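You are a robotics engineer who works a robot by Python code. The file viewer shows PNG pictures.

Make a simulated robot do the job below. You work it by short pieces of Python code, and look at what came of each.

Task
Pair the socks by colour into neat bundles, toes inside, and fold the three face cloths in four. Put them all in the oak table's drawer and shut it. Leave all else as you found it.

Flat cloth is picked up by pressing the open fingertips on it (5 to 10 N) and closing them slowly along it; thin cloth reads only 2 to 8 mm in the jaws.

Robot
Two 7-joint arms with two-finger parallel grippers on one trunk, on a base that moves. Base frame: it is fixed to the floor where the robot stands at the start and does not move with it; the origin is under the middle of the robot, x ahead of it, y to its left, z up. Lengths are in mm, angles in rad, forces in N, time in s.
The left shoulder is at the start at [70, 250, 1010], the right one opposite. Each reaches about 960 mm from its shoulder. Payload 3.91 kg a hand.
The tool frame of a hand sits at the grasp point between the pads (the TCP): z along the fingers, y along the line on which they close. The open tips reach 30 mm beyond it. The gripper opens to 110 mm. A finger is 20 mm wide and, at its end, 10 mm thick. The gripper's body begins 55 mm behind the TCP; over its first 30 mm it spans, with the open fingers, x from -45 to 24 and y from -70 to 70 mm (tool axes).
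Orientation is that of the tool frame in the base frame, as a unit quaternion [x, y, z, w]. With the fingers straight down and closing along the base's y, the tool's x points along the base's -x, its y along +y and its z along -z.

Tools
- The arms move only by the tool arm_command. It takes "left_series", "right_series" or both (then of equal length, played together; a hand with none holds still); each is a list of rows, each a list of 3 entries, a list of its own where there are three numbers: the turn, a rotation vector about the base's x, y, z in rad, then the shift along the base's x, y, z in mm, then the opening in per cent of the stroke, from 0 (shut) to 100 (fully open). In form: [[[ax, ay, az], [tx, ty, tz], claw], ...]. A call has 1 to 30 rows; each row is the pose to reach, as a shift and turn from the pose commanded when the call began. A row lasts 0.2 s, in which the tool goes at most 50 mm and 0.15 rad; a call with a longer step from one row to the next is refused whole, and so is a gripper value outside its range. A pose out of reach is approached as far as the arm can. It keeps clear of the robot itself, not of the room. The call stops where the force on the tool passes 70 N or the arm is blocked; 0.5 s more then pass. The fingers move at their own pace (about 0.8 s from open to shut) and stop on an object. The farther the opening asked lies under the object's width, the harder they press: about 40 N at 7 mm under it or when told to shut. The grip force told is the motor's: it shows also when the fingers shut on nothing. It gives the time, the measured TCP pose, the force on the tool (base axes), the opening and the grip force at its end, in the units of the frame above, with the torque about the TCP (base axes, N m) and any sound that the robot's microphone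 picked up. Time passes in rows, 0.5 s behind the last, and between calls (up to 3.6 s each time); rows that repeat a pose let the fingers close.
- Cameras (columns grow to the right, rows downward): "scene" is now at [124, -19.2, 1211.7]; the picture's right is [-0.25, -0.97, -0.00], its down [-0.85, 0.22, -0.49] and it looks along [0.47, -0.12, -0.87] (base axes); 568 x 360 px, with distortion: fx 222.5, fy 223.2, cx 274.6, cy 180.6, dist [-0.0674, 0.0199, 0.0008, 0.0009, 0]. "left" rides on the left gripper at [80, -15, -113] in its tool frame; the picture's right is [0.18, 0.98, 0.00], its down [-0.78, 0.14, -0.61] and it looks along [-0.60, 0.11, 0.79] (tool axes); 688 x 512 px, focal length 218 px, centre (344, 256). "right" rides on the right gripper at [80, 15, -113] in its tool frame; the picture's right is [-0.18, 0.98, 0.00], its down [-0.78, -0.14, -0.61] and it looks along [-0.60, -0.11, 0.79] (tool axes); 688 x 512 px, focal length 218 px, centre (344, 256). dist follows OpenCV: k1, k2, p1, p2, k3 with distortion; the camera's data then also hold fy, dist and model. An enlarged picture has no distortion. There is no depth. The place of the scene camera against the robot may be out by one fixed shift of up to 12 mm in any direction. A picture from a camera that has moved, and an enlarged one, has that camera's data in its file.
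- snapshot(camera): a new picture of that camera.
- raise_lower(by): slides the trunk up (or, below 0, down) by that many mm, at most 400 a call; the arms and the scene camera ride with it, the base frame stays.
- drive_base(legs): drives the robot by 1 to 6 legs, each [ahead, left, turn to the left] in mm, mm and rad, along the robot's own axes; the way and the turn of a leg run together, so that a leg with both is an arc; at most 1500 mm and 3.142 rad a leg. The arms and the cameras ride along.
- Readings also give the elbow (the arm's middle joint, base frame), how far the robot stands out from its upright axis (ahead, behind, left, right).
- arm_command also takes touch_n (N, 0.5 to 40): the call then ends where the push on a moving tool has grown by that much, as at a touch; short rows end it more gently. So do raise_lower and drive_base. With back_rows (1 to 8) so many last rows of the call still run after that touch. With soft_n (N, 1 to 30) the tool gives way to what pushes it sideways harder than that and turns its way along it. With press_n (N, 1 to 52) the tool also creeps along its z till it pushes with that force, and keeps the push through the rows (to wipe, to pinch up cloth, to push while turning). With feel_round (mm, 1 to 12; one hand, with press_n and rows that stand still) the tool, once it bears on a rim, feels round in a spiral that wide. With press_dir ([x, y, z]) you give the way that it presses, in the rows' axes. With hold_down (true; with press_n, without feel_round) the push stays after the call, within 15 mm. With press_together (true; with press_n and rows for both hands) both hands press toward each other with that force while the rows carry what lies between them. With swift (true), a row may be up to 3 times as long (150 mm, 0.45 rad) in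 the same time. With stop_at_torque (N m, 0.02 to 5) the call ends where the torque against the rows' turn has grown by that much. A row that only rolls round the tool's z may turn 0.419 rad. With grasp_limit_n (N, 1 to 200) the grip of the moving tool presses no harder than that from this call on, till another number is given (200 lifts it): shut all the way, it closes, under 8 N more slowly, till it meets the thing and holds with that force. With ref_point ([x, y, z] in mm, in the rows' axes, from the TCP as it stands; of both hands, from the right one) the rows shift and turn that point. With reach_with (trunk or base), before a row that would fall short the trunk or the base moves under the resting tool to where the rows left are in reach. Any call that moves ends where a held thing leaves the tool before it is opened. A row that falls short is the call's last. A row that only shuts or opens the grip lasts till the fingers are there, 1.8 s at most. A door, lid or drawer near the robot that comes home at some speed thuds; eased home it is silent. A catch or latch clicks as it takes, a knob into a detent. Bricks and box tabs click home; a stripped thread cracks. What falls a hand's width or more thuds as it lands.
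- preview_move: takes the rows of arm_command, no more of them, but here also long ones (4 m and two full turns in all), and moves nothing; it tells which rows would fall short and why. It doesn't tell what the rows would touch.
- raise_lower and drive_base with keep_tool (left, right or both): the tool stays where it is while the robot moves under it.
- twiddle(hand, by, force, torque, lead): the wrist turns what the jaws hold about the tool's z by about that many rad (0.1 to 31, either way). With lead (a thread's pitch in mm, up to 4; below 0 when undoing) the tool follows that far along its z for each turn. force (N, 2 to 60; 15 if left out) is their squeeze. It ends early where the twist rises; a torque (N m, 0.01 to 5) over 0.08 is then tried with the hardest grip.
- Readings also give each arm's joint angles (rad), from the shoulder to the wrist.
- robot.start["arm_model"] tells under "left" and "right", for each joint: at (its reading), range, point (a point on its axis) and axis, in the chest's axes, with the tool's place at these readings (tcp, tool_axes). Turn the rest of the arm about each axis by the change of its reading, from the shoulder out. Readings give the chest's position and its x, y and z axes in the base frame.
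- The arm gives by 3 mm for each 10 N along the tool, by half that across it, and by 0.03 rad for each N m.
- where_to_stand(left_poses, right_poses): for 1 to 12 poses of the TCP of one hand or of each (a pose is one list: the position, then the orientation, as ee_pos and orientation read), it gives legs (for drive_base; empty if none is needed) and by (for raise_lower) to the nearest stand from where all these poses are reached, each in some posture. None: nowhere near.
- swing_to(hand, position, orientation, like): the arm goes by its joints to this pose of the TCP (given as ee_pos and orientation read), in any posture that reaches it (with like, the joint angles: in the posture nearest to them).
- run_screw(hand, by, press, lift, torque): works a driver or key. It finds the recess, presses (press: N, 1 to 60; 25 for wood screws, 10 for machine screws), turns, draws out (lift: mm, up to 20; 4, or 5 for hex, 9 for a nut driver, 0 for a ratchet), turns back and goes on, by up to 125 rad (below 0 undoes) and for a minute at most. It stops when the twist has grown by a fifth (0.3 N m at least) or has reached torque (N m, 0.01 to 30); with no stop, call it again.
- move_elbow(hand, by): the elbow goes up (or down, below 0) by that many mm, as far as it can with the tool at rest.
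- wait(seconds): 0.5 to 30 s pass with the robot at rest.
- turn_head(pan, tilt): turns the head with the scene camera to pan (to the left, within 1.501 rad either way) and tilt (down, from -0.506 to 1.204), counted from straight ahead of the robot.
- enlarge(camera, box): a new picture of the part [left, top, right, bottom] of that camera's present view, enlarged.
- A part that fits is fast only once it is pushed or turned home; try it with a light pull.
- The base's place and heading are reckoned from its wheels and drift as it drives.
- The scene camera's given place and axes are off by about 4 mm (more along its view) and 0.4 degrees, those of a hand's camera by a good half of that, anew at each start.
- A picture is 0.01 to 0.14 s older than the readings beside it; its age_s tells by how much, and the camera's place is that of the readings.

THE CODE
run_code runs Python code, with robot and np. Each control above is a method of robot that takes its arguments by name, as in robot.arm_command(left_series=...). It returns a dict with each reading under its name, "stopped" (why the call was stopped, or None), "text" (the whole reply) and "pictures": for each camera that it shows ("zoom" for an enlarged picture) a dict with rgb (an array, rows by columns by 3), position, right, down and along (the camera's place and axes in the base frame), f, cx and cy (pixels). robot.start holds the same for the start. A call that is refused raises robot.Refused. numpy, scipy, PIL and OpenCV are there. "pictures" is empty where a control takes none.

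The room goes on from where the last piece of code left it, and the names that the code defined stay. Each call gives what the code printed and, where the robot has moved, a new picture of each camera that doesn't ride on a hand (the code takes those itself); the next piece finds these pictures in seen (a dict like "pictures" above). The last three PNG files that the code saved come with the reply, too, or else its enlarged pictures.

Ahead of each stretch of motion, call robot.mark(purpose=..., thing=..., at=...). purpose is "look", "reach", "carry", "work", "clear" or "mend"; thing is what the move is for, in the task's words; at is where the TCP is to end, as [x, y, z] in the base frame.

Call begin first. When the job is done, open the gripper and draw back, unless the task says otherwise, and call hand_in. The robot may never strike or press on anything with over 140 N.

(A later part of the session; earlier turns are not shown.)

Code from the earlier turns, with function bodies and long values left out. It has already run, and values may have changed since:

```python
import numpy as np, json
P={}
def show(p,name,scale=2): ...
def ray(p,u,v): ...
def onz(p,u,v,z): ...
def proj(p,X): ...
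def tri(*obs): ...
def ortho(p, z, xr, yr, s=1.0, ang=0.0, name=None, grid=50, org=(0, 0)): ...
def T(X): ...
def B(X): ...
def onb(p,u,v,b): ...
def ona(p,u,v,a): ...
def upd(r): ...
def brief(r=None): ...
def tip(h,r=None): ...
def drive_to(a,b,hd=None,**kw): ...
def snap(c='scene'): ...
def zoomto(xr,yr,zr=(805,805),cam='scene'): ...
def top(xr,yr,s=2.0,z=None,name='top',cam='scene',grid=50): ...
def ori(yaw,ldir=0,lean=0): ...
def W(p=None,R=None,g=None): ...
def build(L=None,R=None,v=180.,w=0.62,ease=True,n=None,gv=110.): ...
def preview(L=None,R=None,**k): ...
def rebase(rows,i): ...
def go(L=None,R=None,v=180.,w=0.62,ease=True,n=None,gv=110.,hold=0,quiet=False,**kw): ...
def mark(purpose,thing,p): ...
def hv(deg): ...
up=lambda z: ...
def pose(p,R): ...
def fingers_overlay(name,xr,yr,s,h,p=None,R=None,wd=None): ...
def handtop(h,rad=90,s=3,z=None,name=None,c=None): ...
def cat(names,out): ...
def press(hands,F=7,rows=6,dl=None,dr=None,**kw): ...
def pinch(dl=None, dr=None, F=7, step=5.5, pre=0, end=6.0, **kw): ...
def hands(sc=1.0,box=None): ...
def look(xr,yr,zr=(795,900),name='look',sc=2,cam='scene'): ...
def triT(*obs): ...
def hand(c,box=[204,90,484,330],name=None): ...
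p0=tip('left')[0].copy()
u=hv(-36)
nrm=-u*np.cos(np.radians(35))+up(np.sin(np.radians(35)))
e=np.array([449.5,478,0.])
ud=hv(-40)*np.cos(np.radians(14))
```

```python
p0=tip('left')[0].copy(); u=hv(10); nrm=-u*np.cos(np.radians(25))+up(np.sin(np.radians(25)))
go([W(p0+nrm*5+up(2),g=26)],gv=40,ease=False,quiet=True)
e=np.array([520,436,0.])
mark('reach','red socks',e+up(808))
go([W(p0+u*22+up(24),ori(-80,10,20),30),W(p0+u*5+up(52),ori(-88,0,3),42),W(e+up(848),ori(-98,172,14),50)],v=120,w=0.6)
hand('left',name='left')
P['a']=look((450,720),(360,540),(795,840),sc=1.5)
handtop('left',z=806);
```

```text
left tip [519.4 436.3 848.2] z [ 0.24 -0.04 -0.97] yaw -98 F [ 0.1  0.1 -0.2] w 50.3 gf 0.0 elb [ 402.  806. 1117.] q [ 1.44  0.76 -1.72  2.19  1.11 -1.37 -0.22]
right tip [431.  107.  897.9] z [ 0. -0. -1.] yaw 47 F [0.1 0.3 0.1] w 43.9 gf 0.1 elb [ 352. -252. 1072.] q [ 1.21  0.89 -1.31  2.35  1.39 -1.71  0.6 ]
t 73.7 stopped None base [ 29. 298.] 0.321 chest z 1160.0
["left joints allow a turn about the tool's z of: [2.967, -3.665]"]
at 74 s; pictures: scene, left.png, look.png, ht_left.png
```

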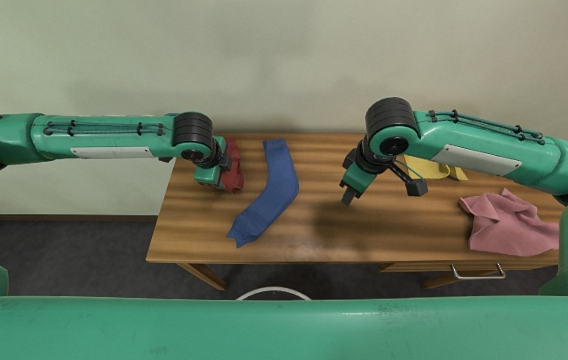

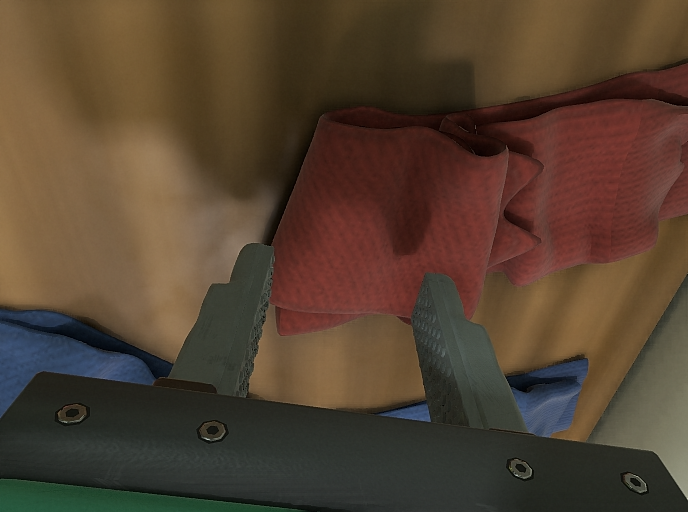

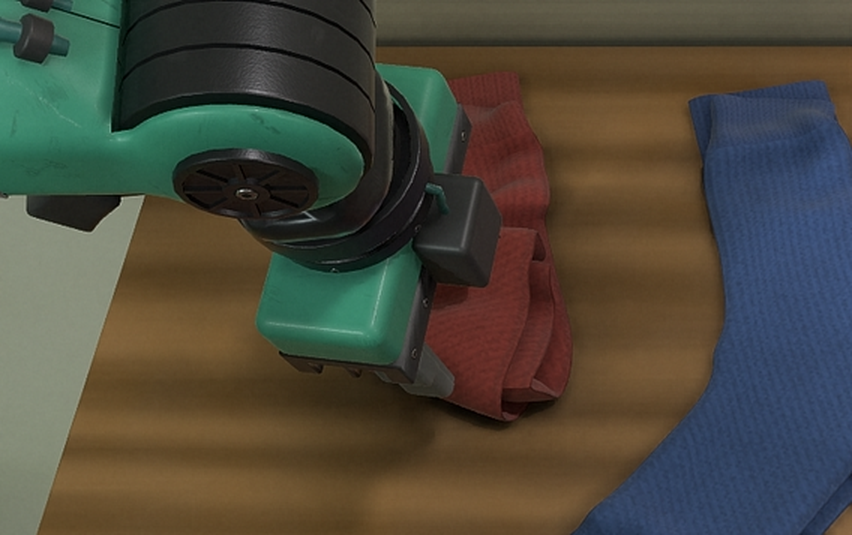

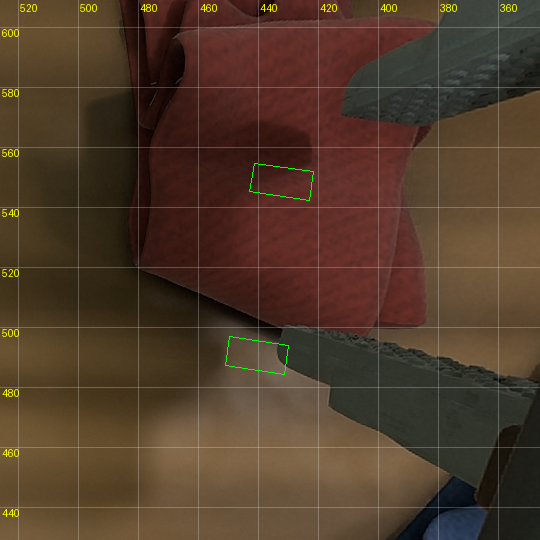

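```python
e=np.array([523,438,0.])
go([W(e+up(810),ori(-105,165,14))],v=70,quiet=True)
press(('left',),7,3)
pinch(hv(-15)*0.97,None,end=10)
hand('left')
P['a']=look((450,720),(360,540),(795,840),sc=1.5)
```

```text
left tip [524.6 437.8 807.2] z [ 0.23 -0.06 -0.97] yaw -105 F [0.1 1.1 7. ] w 50.2 gf 0.0 elb [ 400.  806. 1102.] q [ 1.4   0.75 -1.78  2.14  1.04 -1.28 -0.34]
right tip [430.8 107.1 898.1] z [ 0. -0. -1.] yaw 47 F [ 0.2  0.3 -0.2] w 43.9 gf 0.1 elb [ 352. -252. 1072.] q [ 1.21  0.89 -1.31  2.35  1.39 -1.71  0.6 ]
t 75.9 stopped None base [ 29. 298.] 0.321 chest z 1159.9
["left joints allow a turn about the tool's z of: [2.967, -4.014]"]
left tip [543.6 432.4 806.8] z [ 0.24 -0.06 -0.97] yaw -105 F [-1.2 -0.3  6.4] w 9.1 gf 39.7 elb [ 405.  799. 1102.] q [ 1.4   0.73 -1.77  2.08  1.06 -1.27 -0.38]
right tip [430.7 106.8 897.9] z [ 0. -0. -1.] yaw 47 F [0.1 0.3 0.1] w 43.9 gf 0.1 elb [ 352. -252. 1072.] q [ 1.21  0.89 -1.31  2.35  1.39 -1.71  0.6 ]
t 78.1 stopped None base [ 29. 298.] 0.321 chest z 1159.7
["left joints allow a turn about the tool's z of: [2.967, -4.189]"]
at 78 s; pictures: scene, left.png, look.png
```

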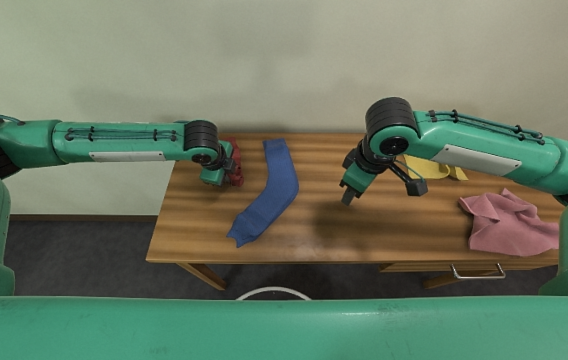

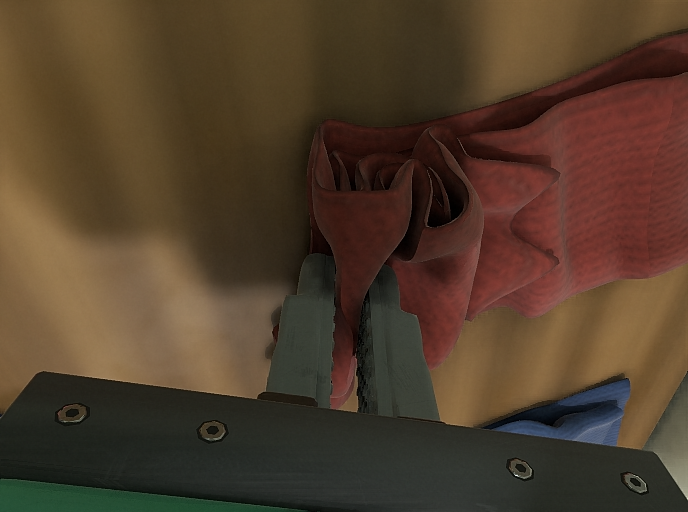

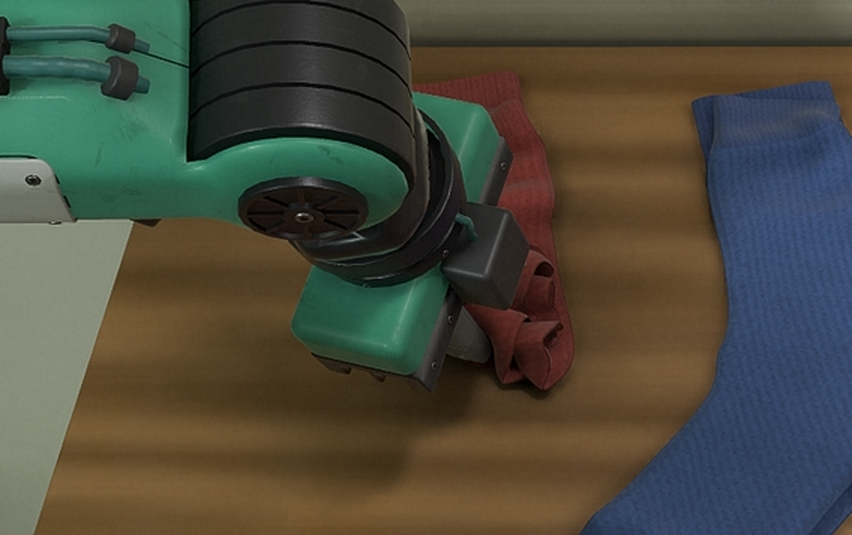

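```python
mark('work','red socks',[652,451,822])
go([W([558,435,840],ori(-98,170,8)),W([595,441,860],ori(-86,0,0)),W([632,447,848],ori(-74,0,0)),W([652,451,823],ori(-68,0,0))],v=80,w=0.5)
hand('left')
P['a']=look((540,740),(370,540),(795,840),sc=1.5)
```

```text
left tip [652.2 451.4 820.9] z [-0.01  0.   -1.  ] yaw -68 F [-0.6  0.4  1.7] w 8.9 gf 39.8 elb [ 441.  750. 1107.] q [ 1.43  0.58 -1.66  1.58  1.45 -1.41 -0.18]
right tip [431.  106.9 897.9] z [ 0. -0. -1.] yaw 47 F [0.  0.3 0.2] w 43.9 gf 0.1 elb [ 353. -252. 1071.] q [ 1.22  0.89 -1.31  2.36  1.39 -1.71  0.6 ]
t 80.7 stopped None base [ 29. 298.] 0.321 chest z 1158.5
["left joints allow a turn about the tool's z of: [2.793, -3.142]"]
at 81 s; pictures: scene, left.png, look.png
```

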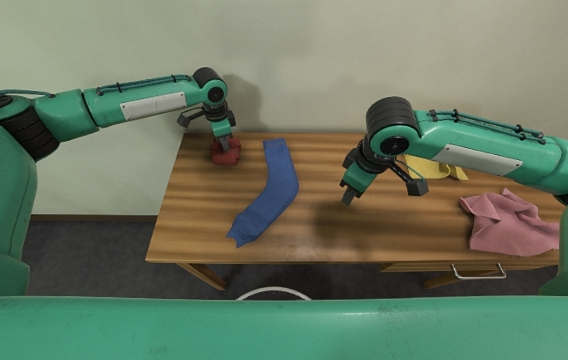

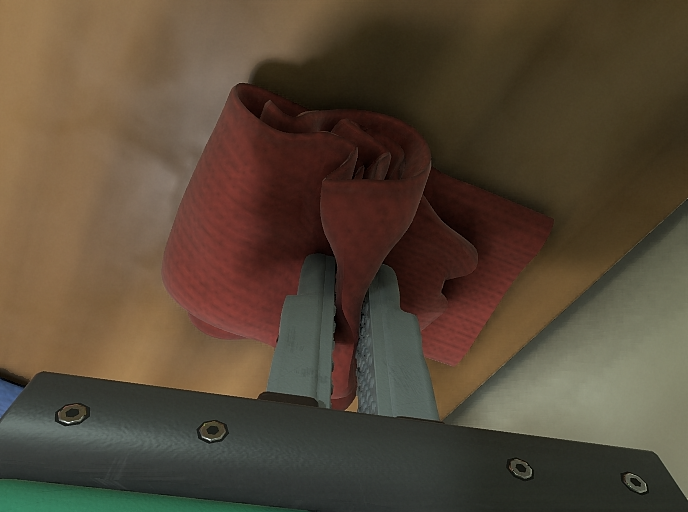

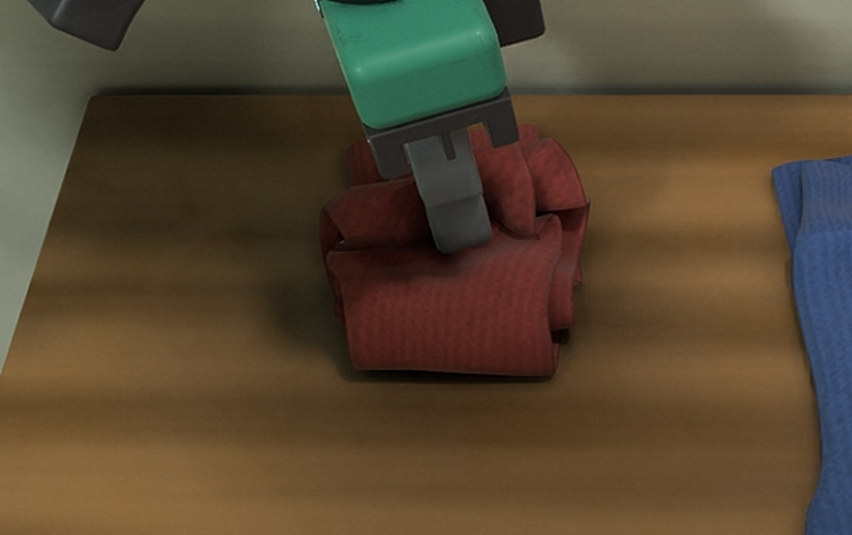

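```python
p0=tip('left')[0].copy(); u=hv(22)
mark('clear','red socks',[500,590,920])
go([W(p0+u*9+up(2),g=36)],gv=40,ease=False,quiet=True)
e=np.array([386,365,0.])
mark('reach','blue socks',e+up(800))
go([W(p0+u*9+up(45),g=44),W([590,520,905]),W([500,600,925],ori(-70))],[W([410,210,890]),W(e+[0,-10,850],ori(48,138,5),50),W(e+up(818))],v=170)
handtop('right',z=798);
P['a']=look((560,740),(370,540),(795,840),sc=1.5)
```

```text
left tip [499.9 600.7 925.4] z [-0. -0. -1.] yaw -70 F [ 0.   0.  -0.2] w 44.2 gf 0.1 elb [ 284.  902. 1159.] q [ 1.57  1.14 -1.6   2.15  1.55 -1.54 -0.21]
right tip [385.7 366.1 818.1] z [ 0.07 -0.06 -1.  ] yaw 48 F [-0.2  0.1 -0.2] w 48.3 gf 0.0 elb [ 482.   24. 1038.] q [ 1.26  0.1  -1.67  2.03  1.2  -1.67  1.09]
t 86.6 stopped None base [ 29. 298.] 0.321 chest z 1160.0
["left joints allow a turn about the tool's z of: [2.793, -3.142]", "right joints allow a turn about the tool's z of: [2.094, -4.189]"]
at 87 s; pictures: scene, ht_right.png, look.png
```

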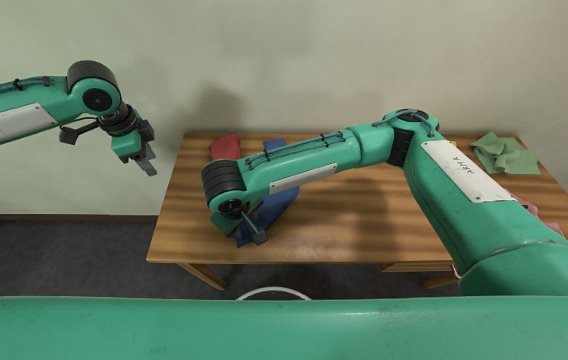

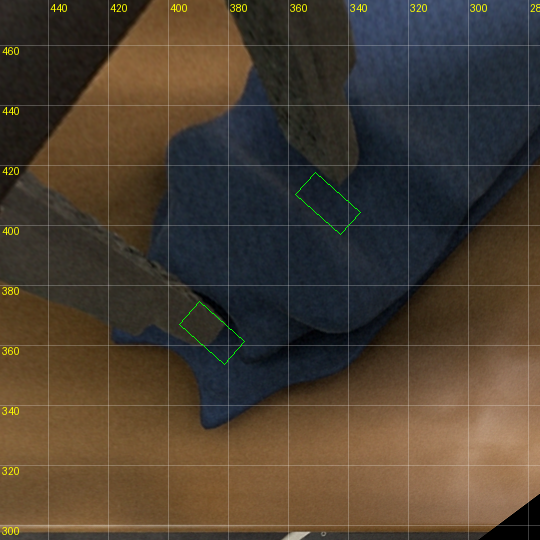

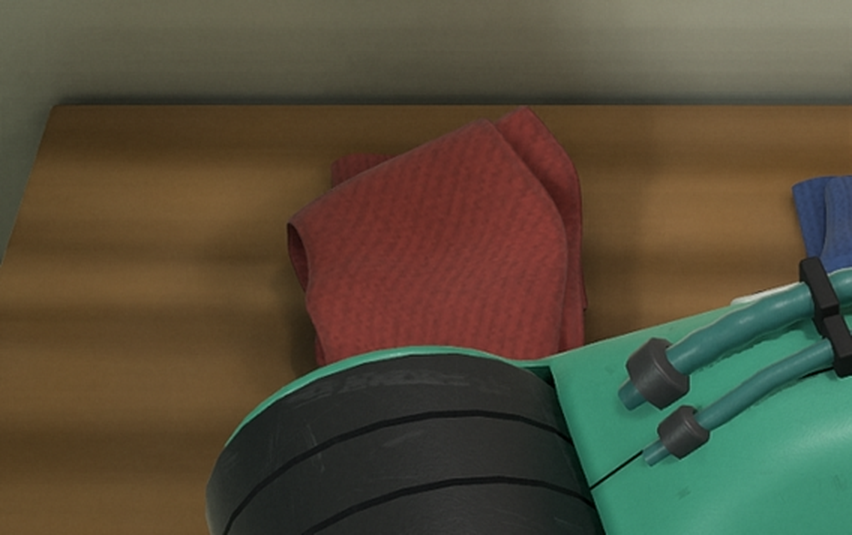

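```python
go([W([385,366,804])],v=50,quiet=True)
mark('work','blue socks',[400,352,800])
press(('right',),7,3)
pinch(None,hv(-42),end=8)
hand('right')
```

```text
left tip [427.2 452.9 847.9] z [-0.   -0.01 -1.  ] yaw -70 F [ 0.2  3.5 -0.3] w 44.2 gf 0.1 elb [ 388.  821. 1109.] q [ 1.4   0.8  -1.68  2.31  1.32 -1.47  0.3 ]
right tip [385.6 366.  817.1] z [ 0.07 -0.05 -1.  ] yaw 48 F [ 0.1 -3.6  0.2] w 48.3 gf 0.2 elb [ 481.   24. 1037.] q [ 1.26  0.11 -1.67  2.03  1.19 -1.66  1.09]
t 91.8 stopped None base [ 29. 298.] 0.321 chest z 1160.8
["right hand out of reach, approached as far as the arm can: row 1 (row 1: the arm would meet the robot's body; short by 0.0 mm and 0.0 rad)", "right joints allow a turn about the tool's z of: [2.094, -4.189]"]
left tip [427.3 452.7 848.4] z [-0. -0. -1.] yaw -70 F [-0.1 -0.1 -0.2] w 44.2 gf 0.0 elb [ 388.  819. 1109.] q [ 1.4   0.8  -1.68  2.31  1.32 -1.48  0.3 ]
right tip [402.6 351.5 801.6] z [ 0.06 -0.06 -1.  ] yaw 48 F [-1.5  0.1  6.9] w 2.3 gf 40.0 elb [ 478.    4. 1033.] q [ 1.25  0.16 -1.69  2.01  1.17 -1.63  1.03]
t 94.1 stopped None base [ 29. 298.] 0.321 chest z 1160.6
["right joints allow a turn about the tool's z of: [2.094, -4.189]"]
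at 94 s; pictures: scene, right.png
```

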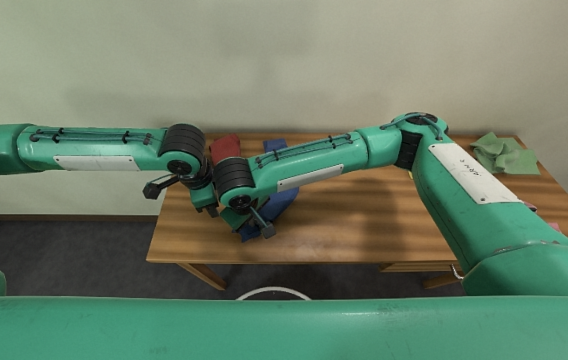

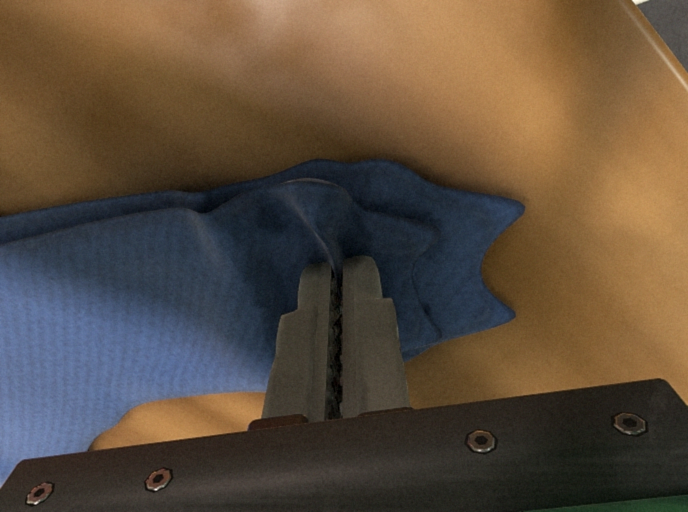

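```python
_go=go
def go(*,L=None,R=None,**k): return _go(L,R,**k)
mark('mend','blue socks',[385,366,800])
go(L=[W([465,530,890]),W([500,600,925])],R=[W([398,356,809],g=26),W([385,366,808],g=50)],v=170)
hand('right')
handtop('right',z=798);
```

```text
left tip [500.4 599.8 925.5] z [-0.01 -0.   -1.  ] yaw -70 F [-0.1 -0.2 -0.3] w 44.2 gf 0.1 elb [ 285.  902. 1159.] q [ 1.57  1.14 -1.6   2.15  1.55 -1.54 -0.21]
right tip [385.1 365.2 805.7] z [ 0.06 -0.06 -1.  ] yaw 48 F [ 0.7 -0.   0.3] w 49.9 gf 0.0 elb [ 479.   23. 1030.] q [ 1.24  0.11 -1.68  2.01  1.18 -1.66  1.08]
t 96.2 stopped None base [ 29. 298.] 0.321 chest z 1159.7
["left joints allow a turn about the tool's z of: [2.793, -3.142]", "right joints allow a turn about the tool's z of: [2.094, -4.189]"]
at 96 s; pictures: scene, right.png, ht_right.png
```

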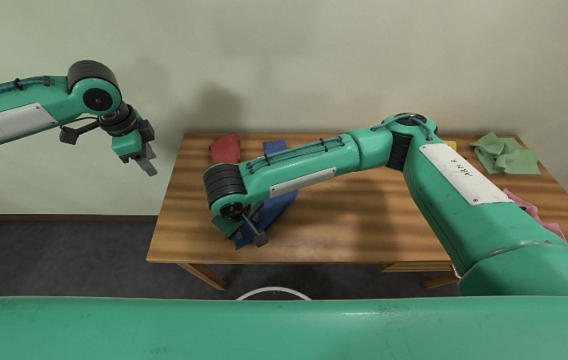

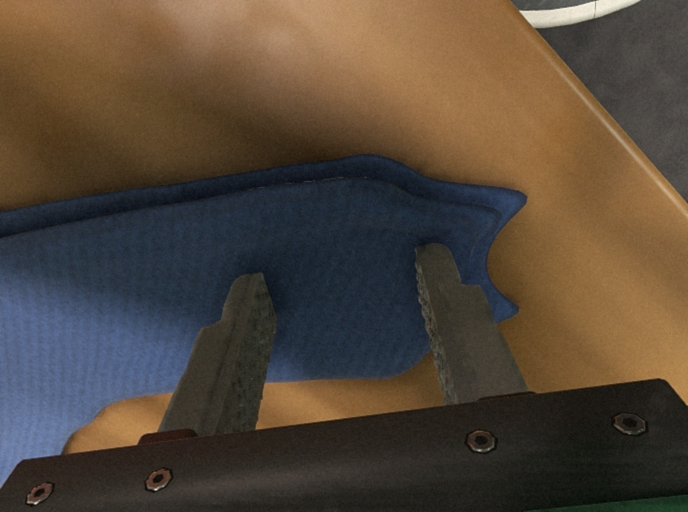

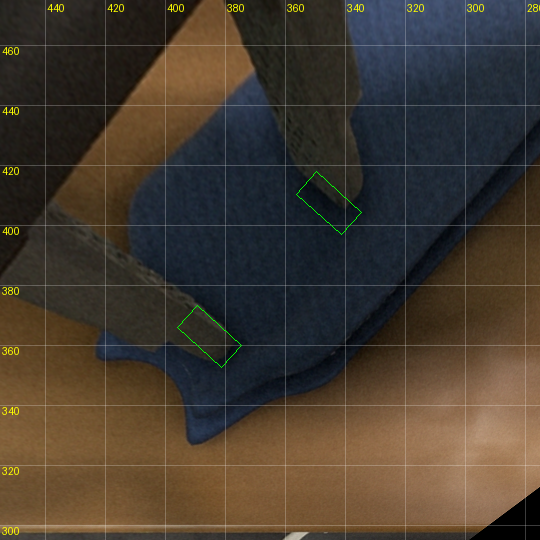

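```python
mark('work','blue socks',[399,353,800])
go(R=[W([383,367,802],ori(48,138,1))],v=40,quiet=True)
r=press(('right',),8,3)
assert T(r['right_force'])[2]>4
pinch(None,hv(-42),end=8,F=8)
hand('right')
```

```text
left tip [500.1 599.6 925.4] z [-0. -0. -1.] yaw -70 F [-0.2 -0.2 -0.3] w 44.2 gf 0.0 elb [ 285.  902. 1159.] q [ 1.57  1.14 -1.6   2.15  1.55 -1.54 -0.21]
right tip [383.1 366.9 801.5] z [ 0.01 -0.01 -1.  ] yaw 48 F [ 0.7 -0.4  6.8] w 49.9 gf 0.1 elb [ 474.   10. 1021.] q [ 1.22  0.14 -1.66  2.02  1.18 -1.61  1.05]
t 98.1 stopped None base [ 29. 298.] 0.321 chest z 1159.8
["right joints allow a turn about the tool's z of: [2.094, -4.189]"]
left tip [500.  599.7 925.5] z [-0. -0. -1.] yaw -70 F [-0.2 -0.2 -0.3] w 44.2 gf 0.2 elb [ 285.  902. 1159.] q [ 1.57  1.14 -1.6   2.15  1.55 -1.54 -0.21]
right tip [398.8 353.7 801.3] z [ 0.01 -0.01 -1.  ] yaw 48 F [-1.8  1.8  8. ] w 6.2 gf 18.1 elb [ 474.   -8. 1025.] q [ 1.23  0.19 -1.66  2.02  1.19 -1.6   1.  ]
t 100.3 stopped None base [ 29. 298.] 0.321 chest z 1159.9
["right joints allow a turn about the tool's z of: [2.269, -4.014]"]
at 100 s; pictures: scene, right.png
```

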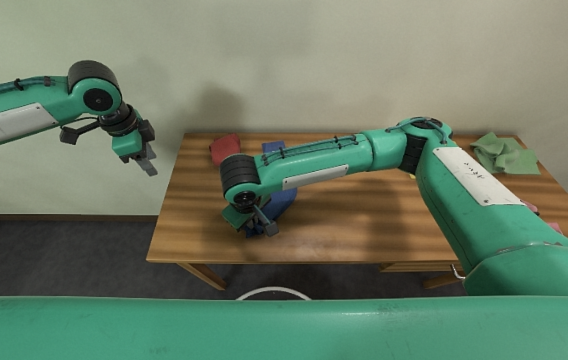

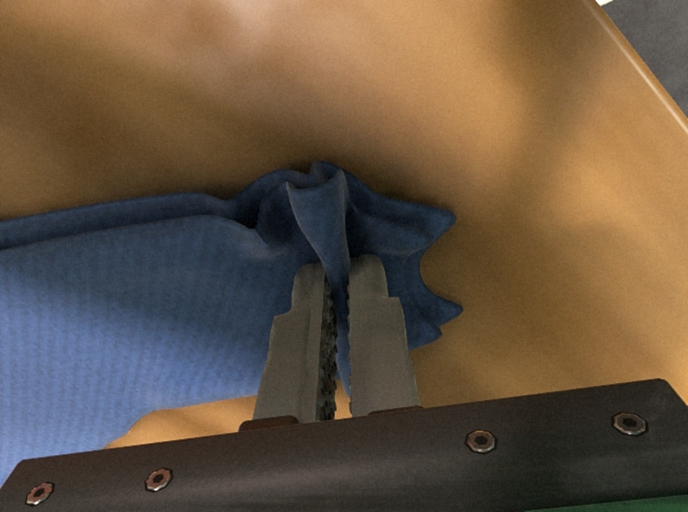

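```python
p0=tip('right')[0].copy(); u=hv(-42)
mark('work','blue socks',p0+u*100+up(11))
go(R=[W(p0+u*13+up(28),ori(48,-42,5)),W(p0+u*52+up(50),ori(48,-42,17)),W(p0+u*86+up(33),ori(48,-42,31)),W(p0+u*100+up(11),ori(48,-42,37))],v=90,w=0.45)
hand('right',name='before')
p1=tip('right')[0].copy(); nrm=-u*np.cos(np.radians(37))+up(np.sin(np.radians(37)))
go(R=[W(p1+nrm*8+up(1),g=22)],gv=40,ease=False,quiet=True)
e=p0+u*66; e[2]=0
mark('reach','blue socks',e+up(803))
go(R=[W(p1+u*22+up(24),ori(48,-42,29),26),W(p1+u*8+up(52),ori(48,-42,6),40),W(e+up(834),ori(48,138,14),44)],v=120,w=0.6)
hand('right')
handtop('right',z=801);
```

```text
left tip [500.2 599.7 925.4] z [-0. -0. -1.] yaw -70 F [-0.2 -0.2 -0.2] w 44.2 gf 0.0 elb [ 284.  903. 1159.] q [ 1.57  1.14 -1.6   2.15  1.55 -1.54 -0.21]
right tip [473.4 286.1 809.4] z [-0.45  0.4  -0.8 ] yaw 48 F [-0.7  0.9  2.4] w 5.3 gf 40.3 elb [ 411. -137.  985.] q [ 1.04  0.53 -1.34  1.76  1.72 -1.4   0.3 ]
t 102.9 stopped None base [ 29. 298.] 0.321 chest z 1159.8
["right joints allow a turn about the tool's z of: [2.793, -3.316]"]
left tip [500.4 599.5 925.4] z [-0. -0. -1.] yaw -70 F [-0.2 -0.3 -0.2] w 44.2 gf 0.0 elb [ 285.  902. 1159.] q [ 1.57  1.14 -1.6   2.15  1.55 -1.54 -0.21]
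right tip [448.4 309.9 834.3] z [ 0.18 -0.16 -0.97] yaw 48 F [ 0.5 -0.1 -0.1] w 42.9 gf 0.0 elb [ 484.  -17. 1063.] q [ 1.33  0.21 -1.66  2.04  1.15 -1.76  0.99]
t 106.9 stopped None base [ 29. 298.] 0.321 chest z 1159.6
["right joints allow a turn about the tool's z of: [2.094, -4.014]"]
at 107 s; pictures: scene, before.png, right.png, ht_right.png
```

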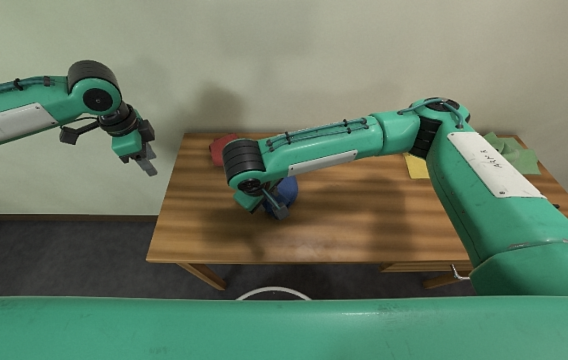

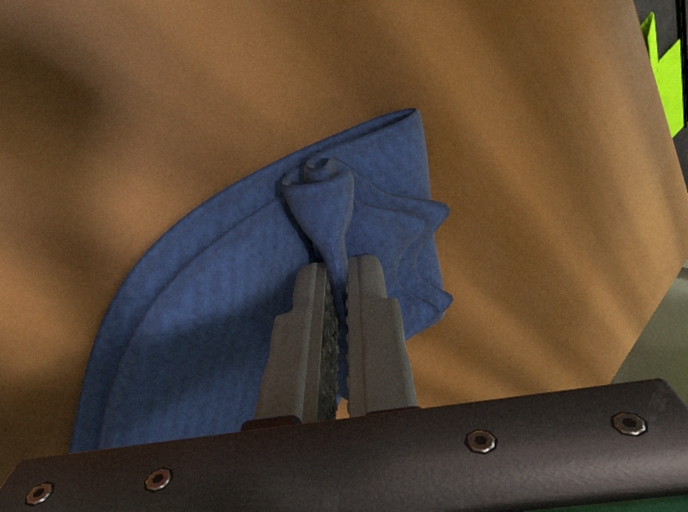

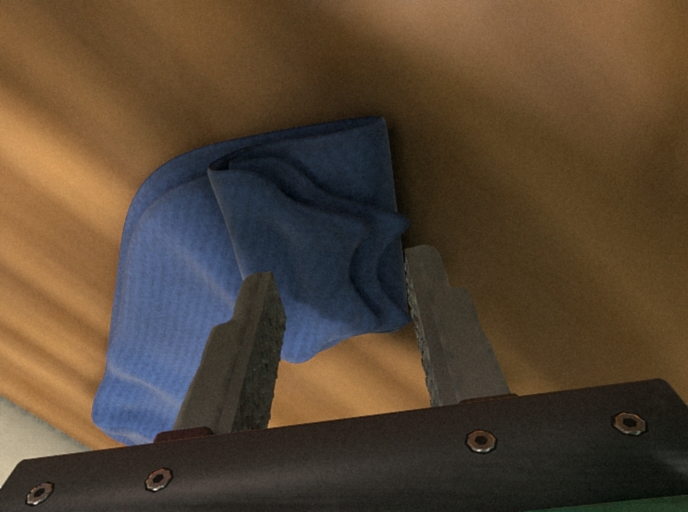

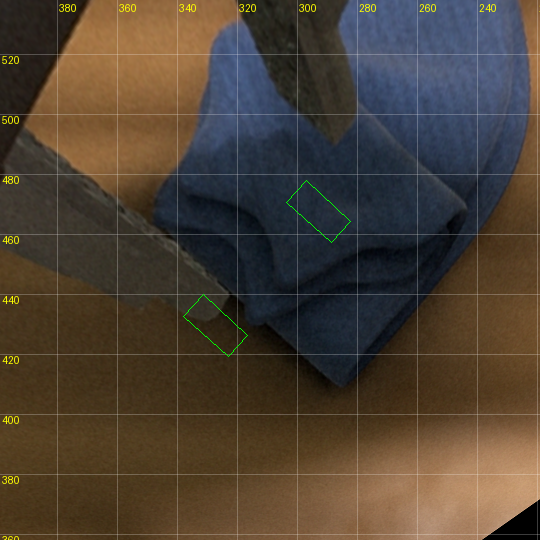

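```python
go(R=[W([448,306.5,805],ori(47,137,14))],v=70,quiet=True)
mark('work','blue socks',[568,278,815])
r=press(('right',),7,3); assert T(r['right_force'])[2]>4
pinch(None,hv(-43)*0.97,end=9)
hand('right')
```

```text
left tip [500.  599.6 925.5] z [-0. -0. -1.] yaw -70 F [-0.2 -0.2 -0.3] w 44.2 gf 0.0 elb [ 285.  902. 1159.] q [ 1.57  1.14 -1.6   2.15  1.55 -1.54 -0.21]
right tip [447.8 306.3 804.2] z [ 0.18 -0.16 -0.97] yaw 47 F [-1.2 -0.7  7.7] w 42.8 gf 0.2 elb [ 480.  -20. 1050.] q [ 1.3   0.22 -1.72  2.01  1.1  -1.71  1.  ]
t 109.0 stopped None base [ 29. 298.] 0.321 chest z 1159.7
["right joints allow a turn about the tool's z of: [2.094, -4.189]"]
left tip [500.1 599.9 925.4] z [-0. -0. -1.] yaw -70 F [-0.2 -0.2 -0.2] w 44.2 gf 0.0 elb [ 285.  902. 1159.] q [ 1.57  1.14 -1.6   2.15  1.55 -1.54 -0.21]
right tip [459.7 295.4 805.4] z [ 0.18 -0.16 -0.97] yaw 47 F [-0.1  1.6  6.8] w 8.2 gf 39.9 elb [ 479.  -34. 1054.] q [ 1.3   0.25 -1.71  2.01  1.1  -1.7   0.96]
t 111.0 stopped None base [ 29. 298.] 0.321 chest z 1159.5
["right joints allow a turn about the tool's z of: [2.269, -4.014]"]
at 112 s; pictures: scene, right.png
```

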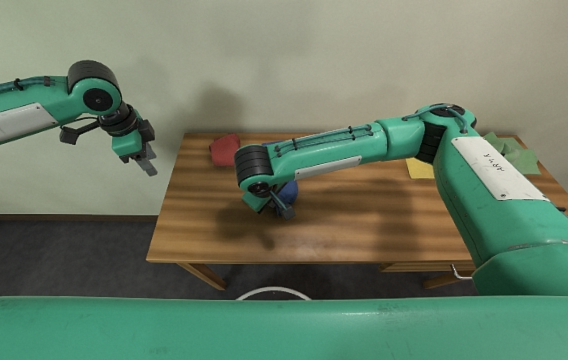

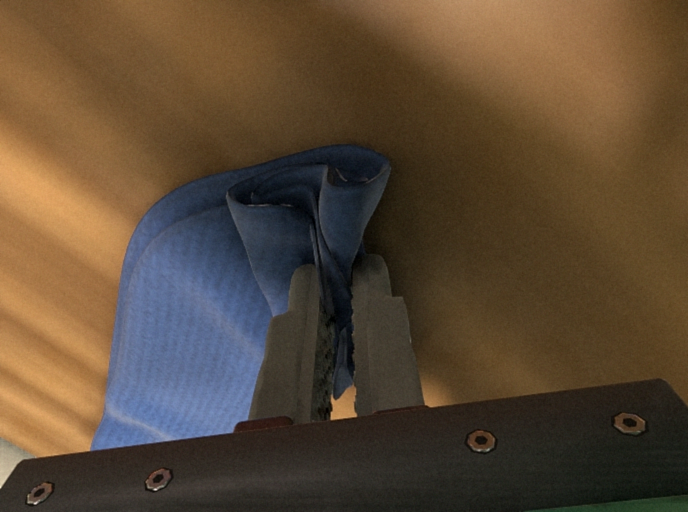

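```python
go(R=[W([475,286,838],ori(58,137,6)),W([507,274,854],ori(76,-12,6)),W([542,269,842],ori(95,6,18)),W([562,272,817],ori(102,12,25))],v=80,w=0.5)
hand('right',name='before')
p0=tip('right')[0].copy(); u=hv(12); nrm=-u*np.cos(np.radians(25))+up(np.sin(np.radians(25)))
go(R=[W(p0+nrm*5+up(2),g=26)],gv=40,ease=False,quiet=True)
e=np.array([516,265,0.])
mark('reach','blue socks',e+up(805))
go(R=[W(p0+u*16+up(26),ori(102,12,20),30),W(p0+u*3+up(52),ori(92,0,3),42),W(e+up(845),ori(76,166,14),50)],v=120,w=0.6)
hand('right')
handtop('right',z=803);
```

```text
left tip [500.3 599.8 925.4] z [-0. -0. -1.] yaw -70 F [-0.  -0.1 -0.3] w 44.2 gf 0.1 elb [ 284.  902. 1159.] q [ 1.57  1.14 -1.6   2.15  1.55 -1.54 -0.21]
right tip [562.4 270.9 814.6] z [-0.42 -0.09 -0.9 ] yaw 101 F [-0.4 -0.3  1. ] w 8.1 gf 40.2 elb [ 479.  -36. 1060.] q [ 1.31  0.26 -1.57  1.39  1.69 -1.73 -0.62]
t 116.7 stopped None base [ 29. 298.] 0.321 chest z 1160.6
["right joints allow a turn about the tool's z of: [3.665, -2.269]"]
left tip [500.3 599.6 925.3] z [-0. -0. -1.] yaw -70 F [ 0.   0.  -0.1] w 44.2 gf 0.1 elb [ 284.  902. 1159.] q [ 1.57  1.14 -1.6   2.15  1.55 -1.54 -0.21]
right tip [516.  265.1 845.3] z [ 0.23 -0.06 -0.97] yaw 76 F [ 0.5 -0.2 -0.5] w 50.6 gf 0.1 elb [ 469.  -92. 1086.] q [ 1.38  0.4  -1.65  2.04  1.11 -1.6   0.32]
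t 121.2 stopped None base [ 29. 298.] 0.321 chest z 1159.9
["right joints allow a turn about the tool's z of: [2.967, -3.491]"]
at 121 s; pictures: scene, before.png, right.png, ht_right.png
```

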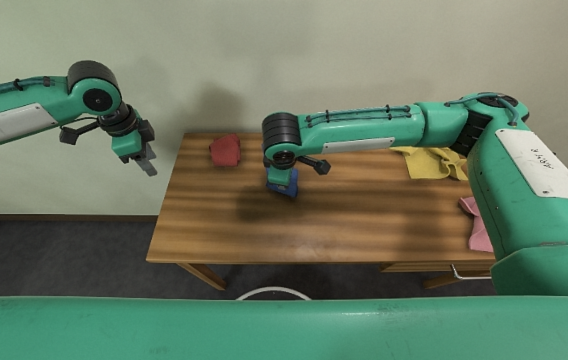

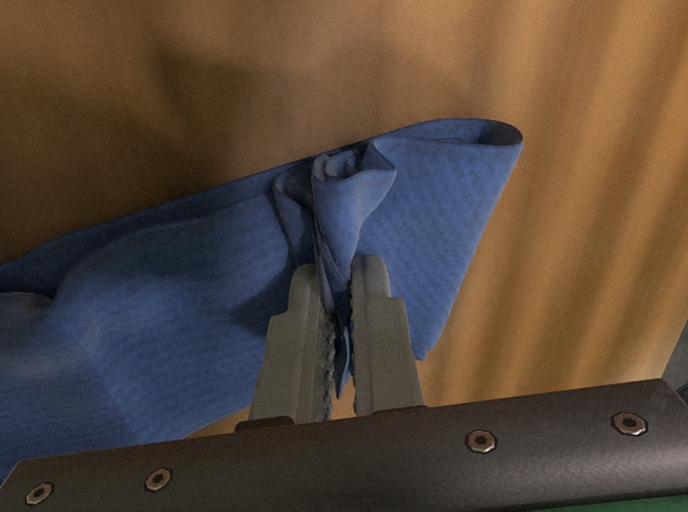

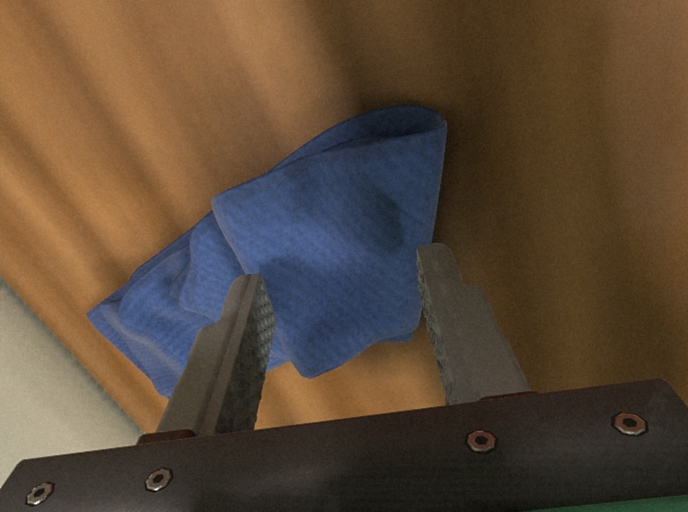

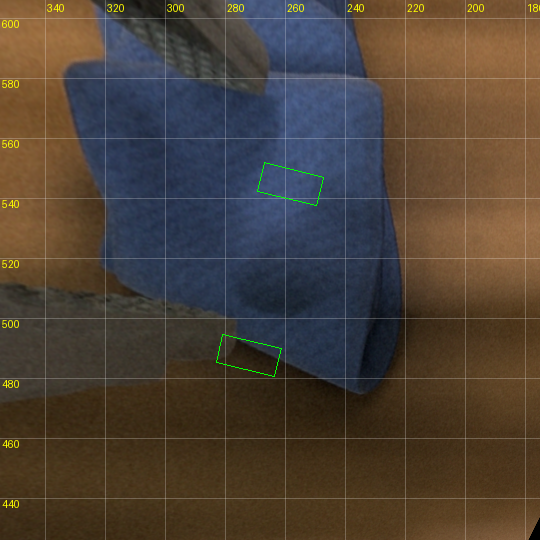

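```python
go(R=[W([512.5,269,806],ori(68,158,14))],v=70,quiet=True)
mark('work','blue socks',[646,288,818])
r=press(('right',),7,3); assert T(r['right_force'])[2]>4
r=pinch(None,hv(-22)*0.97,end=10)
hand('right',name='before')
assert r['right_grip_width']>6
go(R=[W([547,264,838],ori(78,165,8)),W([586,273,860],ori(95,0,0)),W([625,283,847],ori(113,0,0)),W([646,288,819],ori(122,0,0))],v=80,w=0.5)
hand('right')
```

```text
left tip [499.7 599.6 925.5] z [-0. -0. -1.] yaw -70 F [ 0.   0.  -0.2] w 44.2 gf 0.1 elb [ 284.  902. 1159.] q [ 1.57  1.14 -1.6   2.15  1.55 -1.54 -0.21]
right tip [513.1 268.  804.4] z [ 0.22 -0.09 -0.97] yaw 68 F [-0.7 -0.2  6.9] w 49.5 gf 0.0 elb [ 468.  -80. 1061.] q [ 1.31  0.37 -1.69  1.98  1.05 -1.58  0.46]
t 123.7 stopped None base [ 29. 298.] 0.321 chest z 1160.0
["right joints allow a turn about the tool's z of: [2.967, -3.665]"]
left tip [499.9 599.7 925.4] z [-0. -0. -1.] yaw -70 F [-0.1  0.  -0.1] w 44.2 gf 0.0 elb [ 285.  902. 1159.] q [ 1.57  1.14 -1.6   2.15  1.55 -1.54 -0.21]
right tip [531.1 261.2 802.8] z [ 0.23 -0.09 -0.97] yaw 68 F [-1.8  0.6  6.3] w 7.8 gf 22.4 elb [ 465.  -88. 1063.] q [ 1.32  0.39 -1.69  1.95  1.04 -1.56  0.42]
t 125.7 stopped None base [ 29. 298.] 0.321 chest z 1159.9
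["right joints allow a turn about the tool's z of: [2.967, -3.665]"]
left tip [500.1 599.6 925.4] z [-0. -0. -1.] yaw -70 F [-0.  -0.1  0. ] w 44.2 gf 0.0 elb [ 284.  902. 1160.] q [ 1.57  1.14 -1.6   2.15  1.55 -1.54 -0.21]
right tip [646.6 287.4 817. ] z [ 0.   -0.01 -1.  ] yaw 122 F [-0.3  0.1  1.3] w 7.6 gf 21.5 elb [ 484.  -44. 1086.] q [ 1.38  0.28 -1.61  1.44  1.4  -1.46 -0.95]
t 128.7 stopped None base [ 29. 298.] 0.321 chest z 1160.7
["right joints allow a turn about the tool's z of: [4.014, -1.92]"]
at 129 s; pictures: scene, before.png, right.png
```

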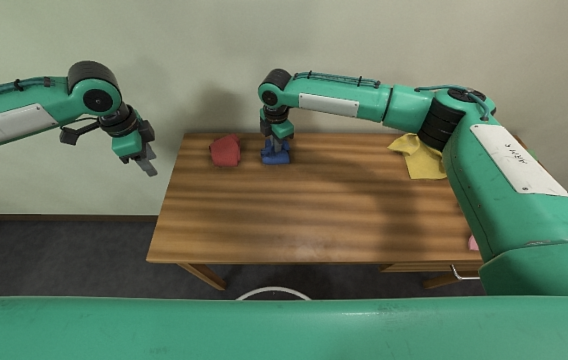

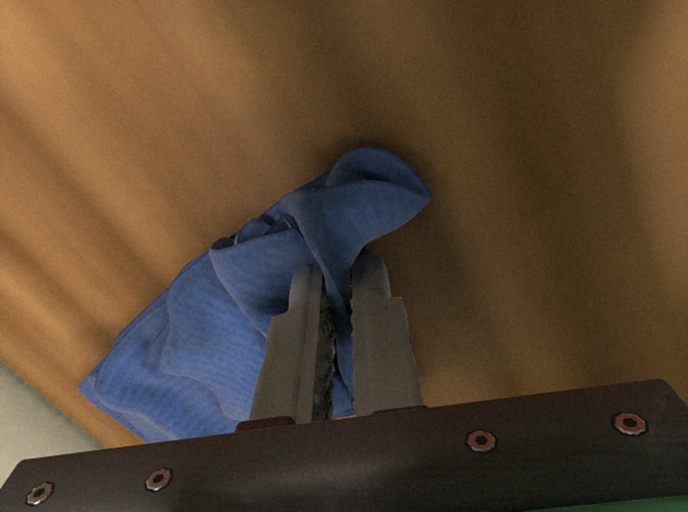

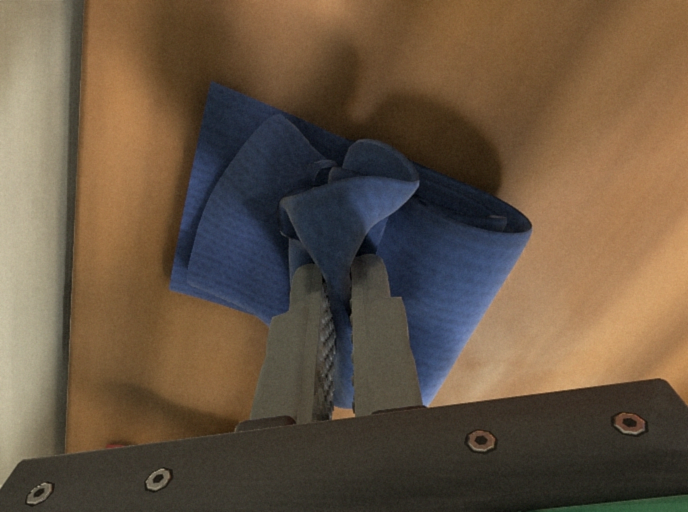

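```python
p0=tip('right')[0].copy(); u=hv(28)
mark('clear','blue socks',[500,0,960])
go(R=[W(p0+u*8+up(2),g=26),W(p0+u*24+up(8),g=34)],v=45,gv=45,ease=False,quiet=True)
go(R=[W(p0+u*24+up(50),g=40),W([600,200,915],ori(112)),W([480,-10,960],ori(90))],v=200)
P['a']=look((560,740),(220,540),(795,840),sc=2)
P['t']=top((540,760),(200,540),3.0,z=820,name='t2')
```

```text
left tip [500.1 598.5 925.5] z [-0. -0. -1.] yaw -70 F [ 0.1 -0.1  0.1] w 44.2 gf 0.0 elb [ 285.  902. 1159.] q [ 1.57  1.14 -1.6   2.15  1.55 -1.54 -0.21]
right tip [479.6 -11.1 960.3] z [-0.   -0.01 -1.  ] yaw 90 F [ 0.4 -0.  -0.5] w 39.6 gf 0.0 elb [ 270. -317. 1155.] q [ 1.52  1.18 -1.45  2.22  1.6  -1.65 -0.54]
t 134.6 stopped None base [ 29. 298.] 0.321 chest z 1159.8
["right joints allow a turn about the tool's z of: [3.491, -2.443]"]
at 135 s; pictures: scene, look.png, t2.png
```

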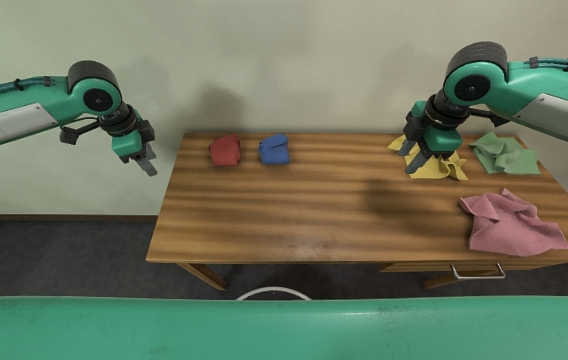

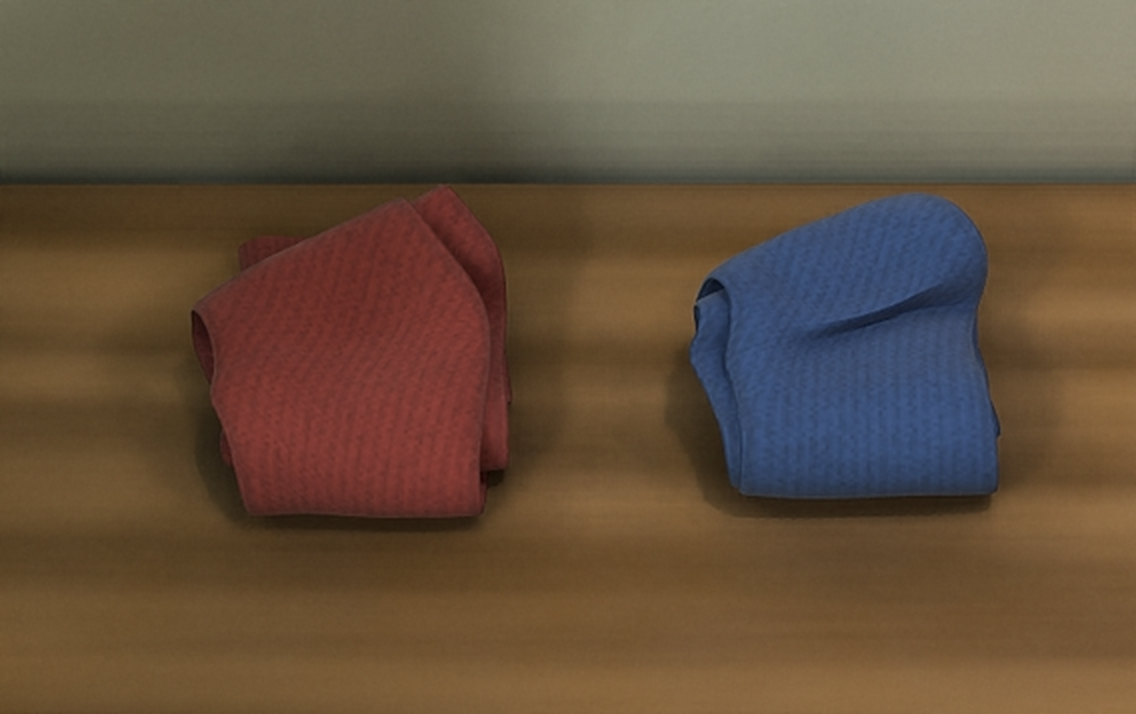

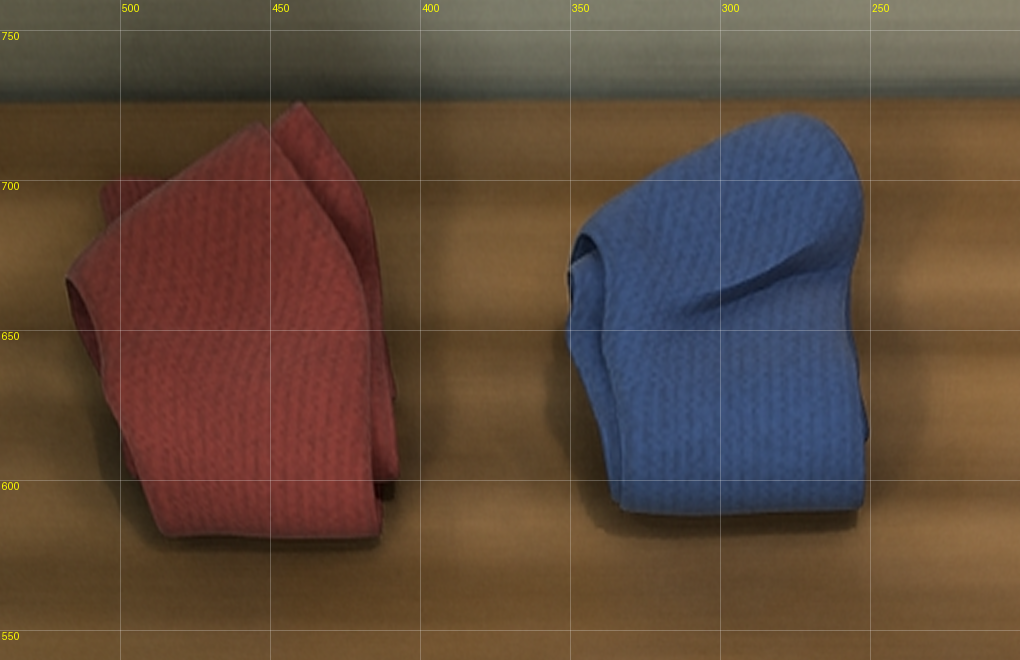

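```python
mark('reach','face cloths',[500,170,925])
drive_to(30,-130); brief()
P['c0']=snap()
P['cy']=look((530,750),(-350,-80),(795,850),name='cy',sc=2)
P['cp']=look((300,520),(-500,-200),(795,850),name='cp',sc=2)
P['cg']=look((550,760),(-620,-380),(795,850),name='cg',sc=2)
```

```text
left tip [504.4 178.2 925. ] z [-0.01 -0.   -1.  ] yaw -70 F [ 0.1 -0.   0. ] w 44.2 gf 0.0 elb [ 291.  482. 1159.] q [ 1.57  1.14 -1.6   2.15  1.55 -1.54 -0.21]
right tip [ 479.7 -431.3  961.1] z [ 0.   -0.01 -1.  ] yaw 90 F [ 0.3 -0.1 -0.5] w 39.6 gf 0.1 elb [ 268. -737. 1155.] q [ 1.52  1.19 -1.45  2.22  1.6  -1.65 -0.54]
t 137.3 stopped None base [  33. -124.] 0.32 chest z 1160.0
at 137 s; pictures: scene, cy.png, cp.png, cg.png
```

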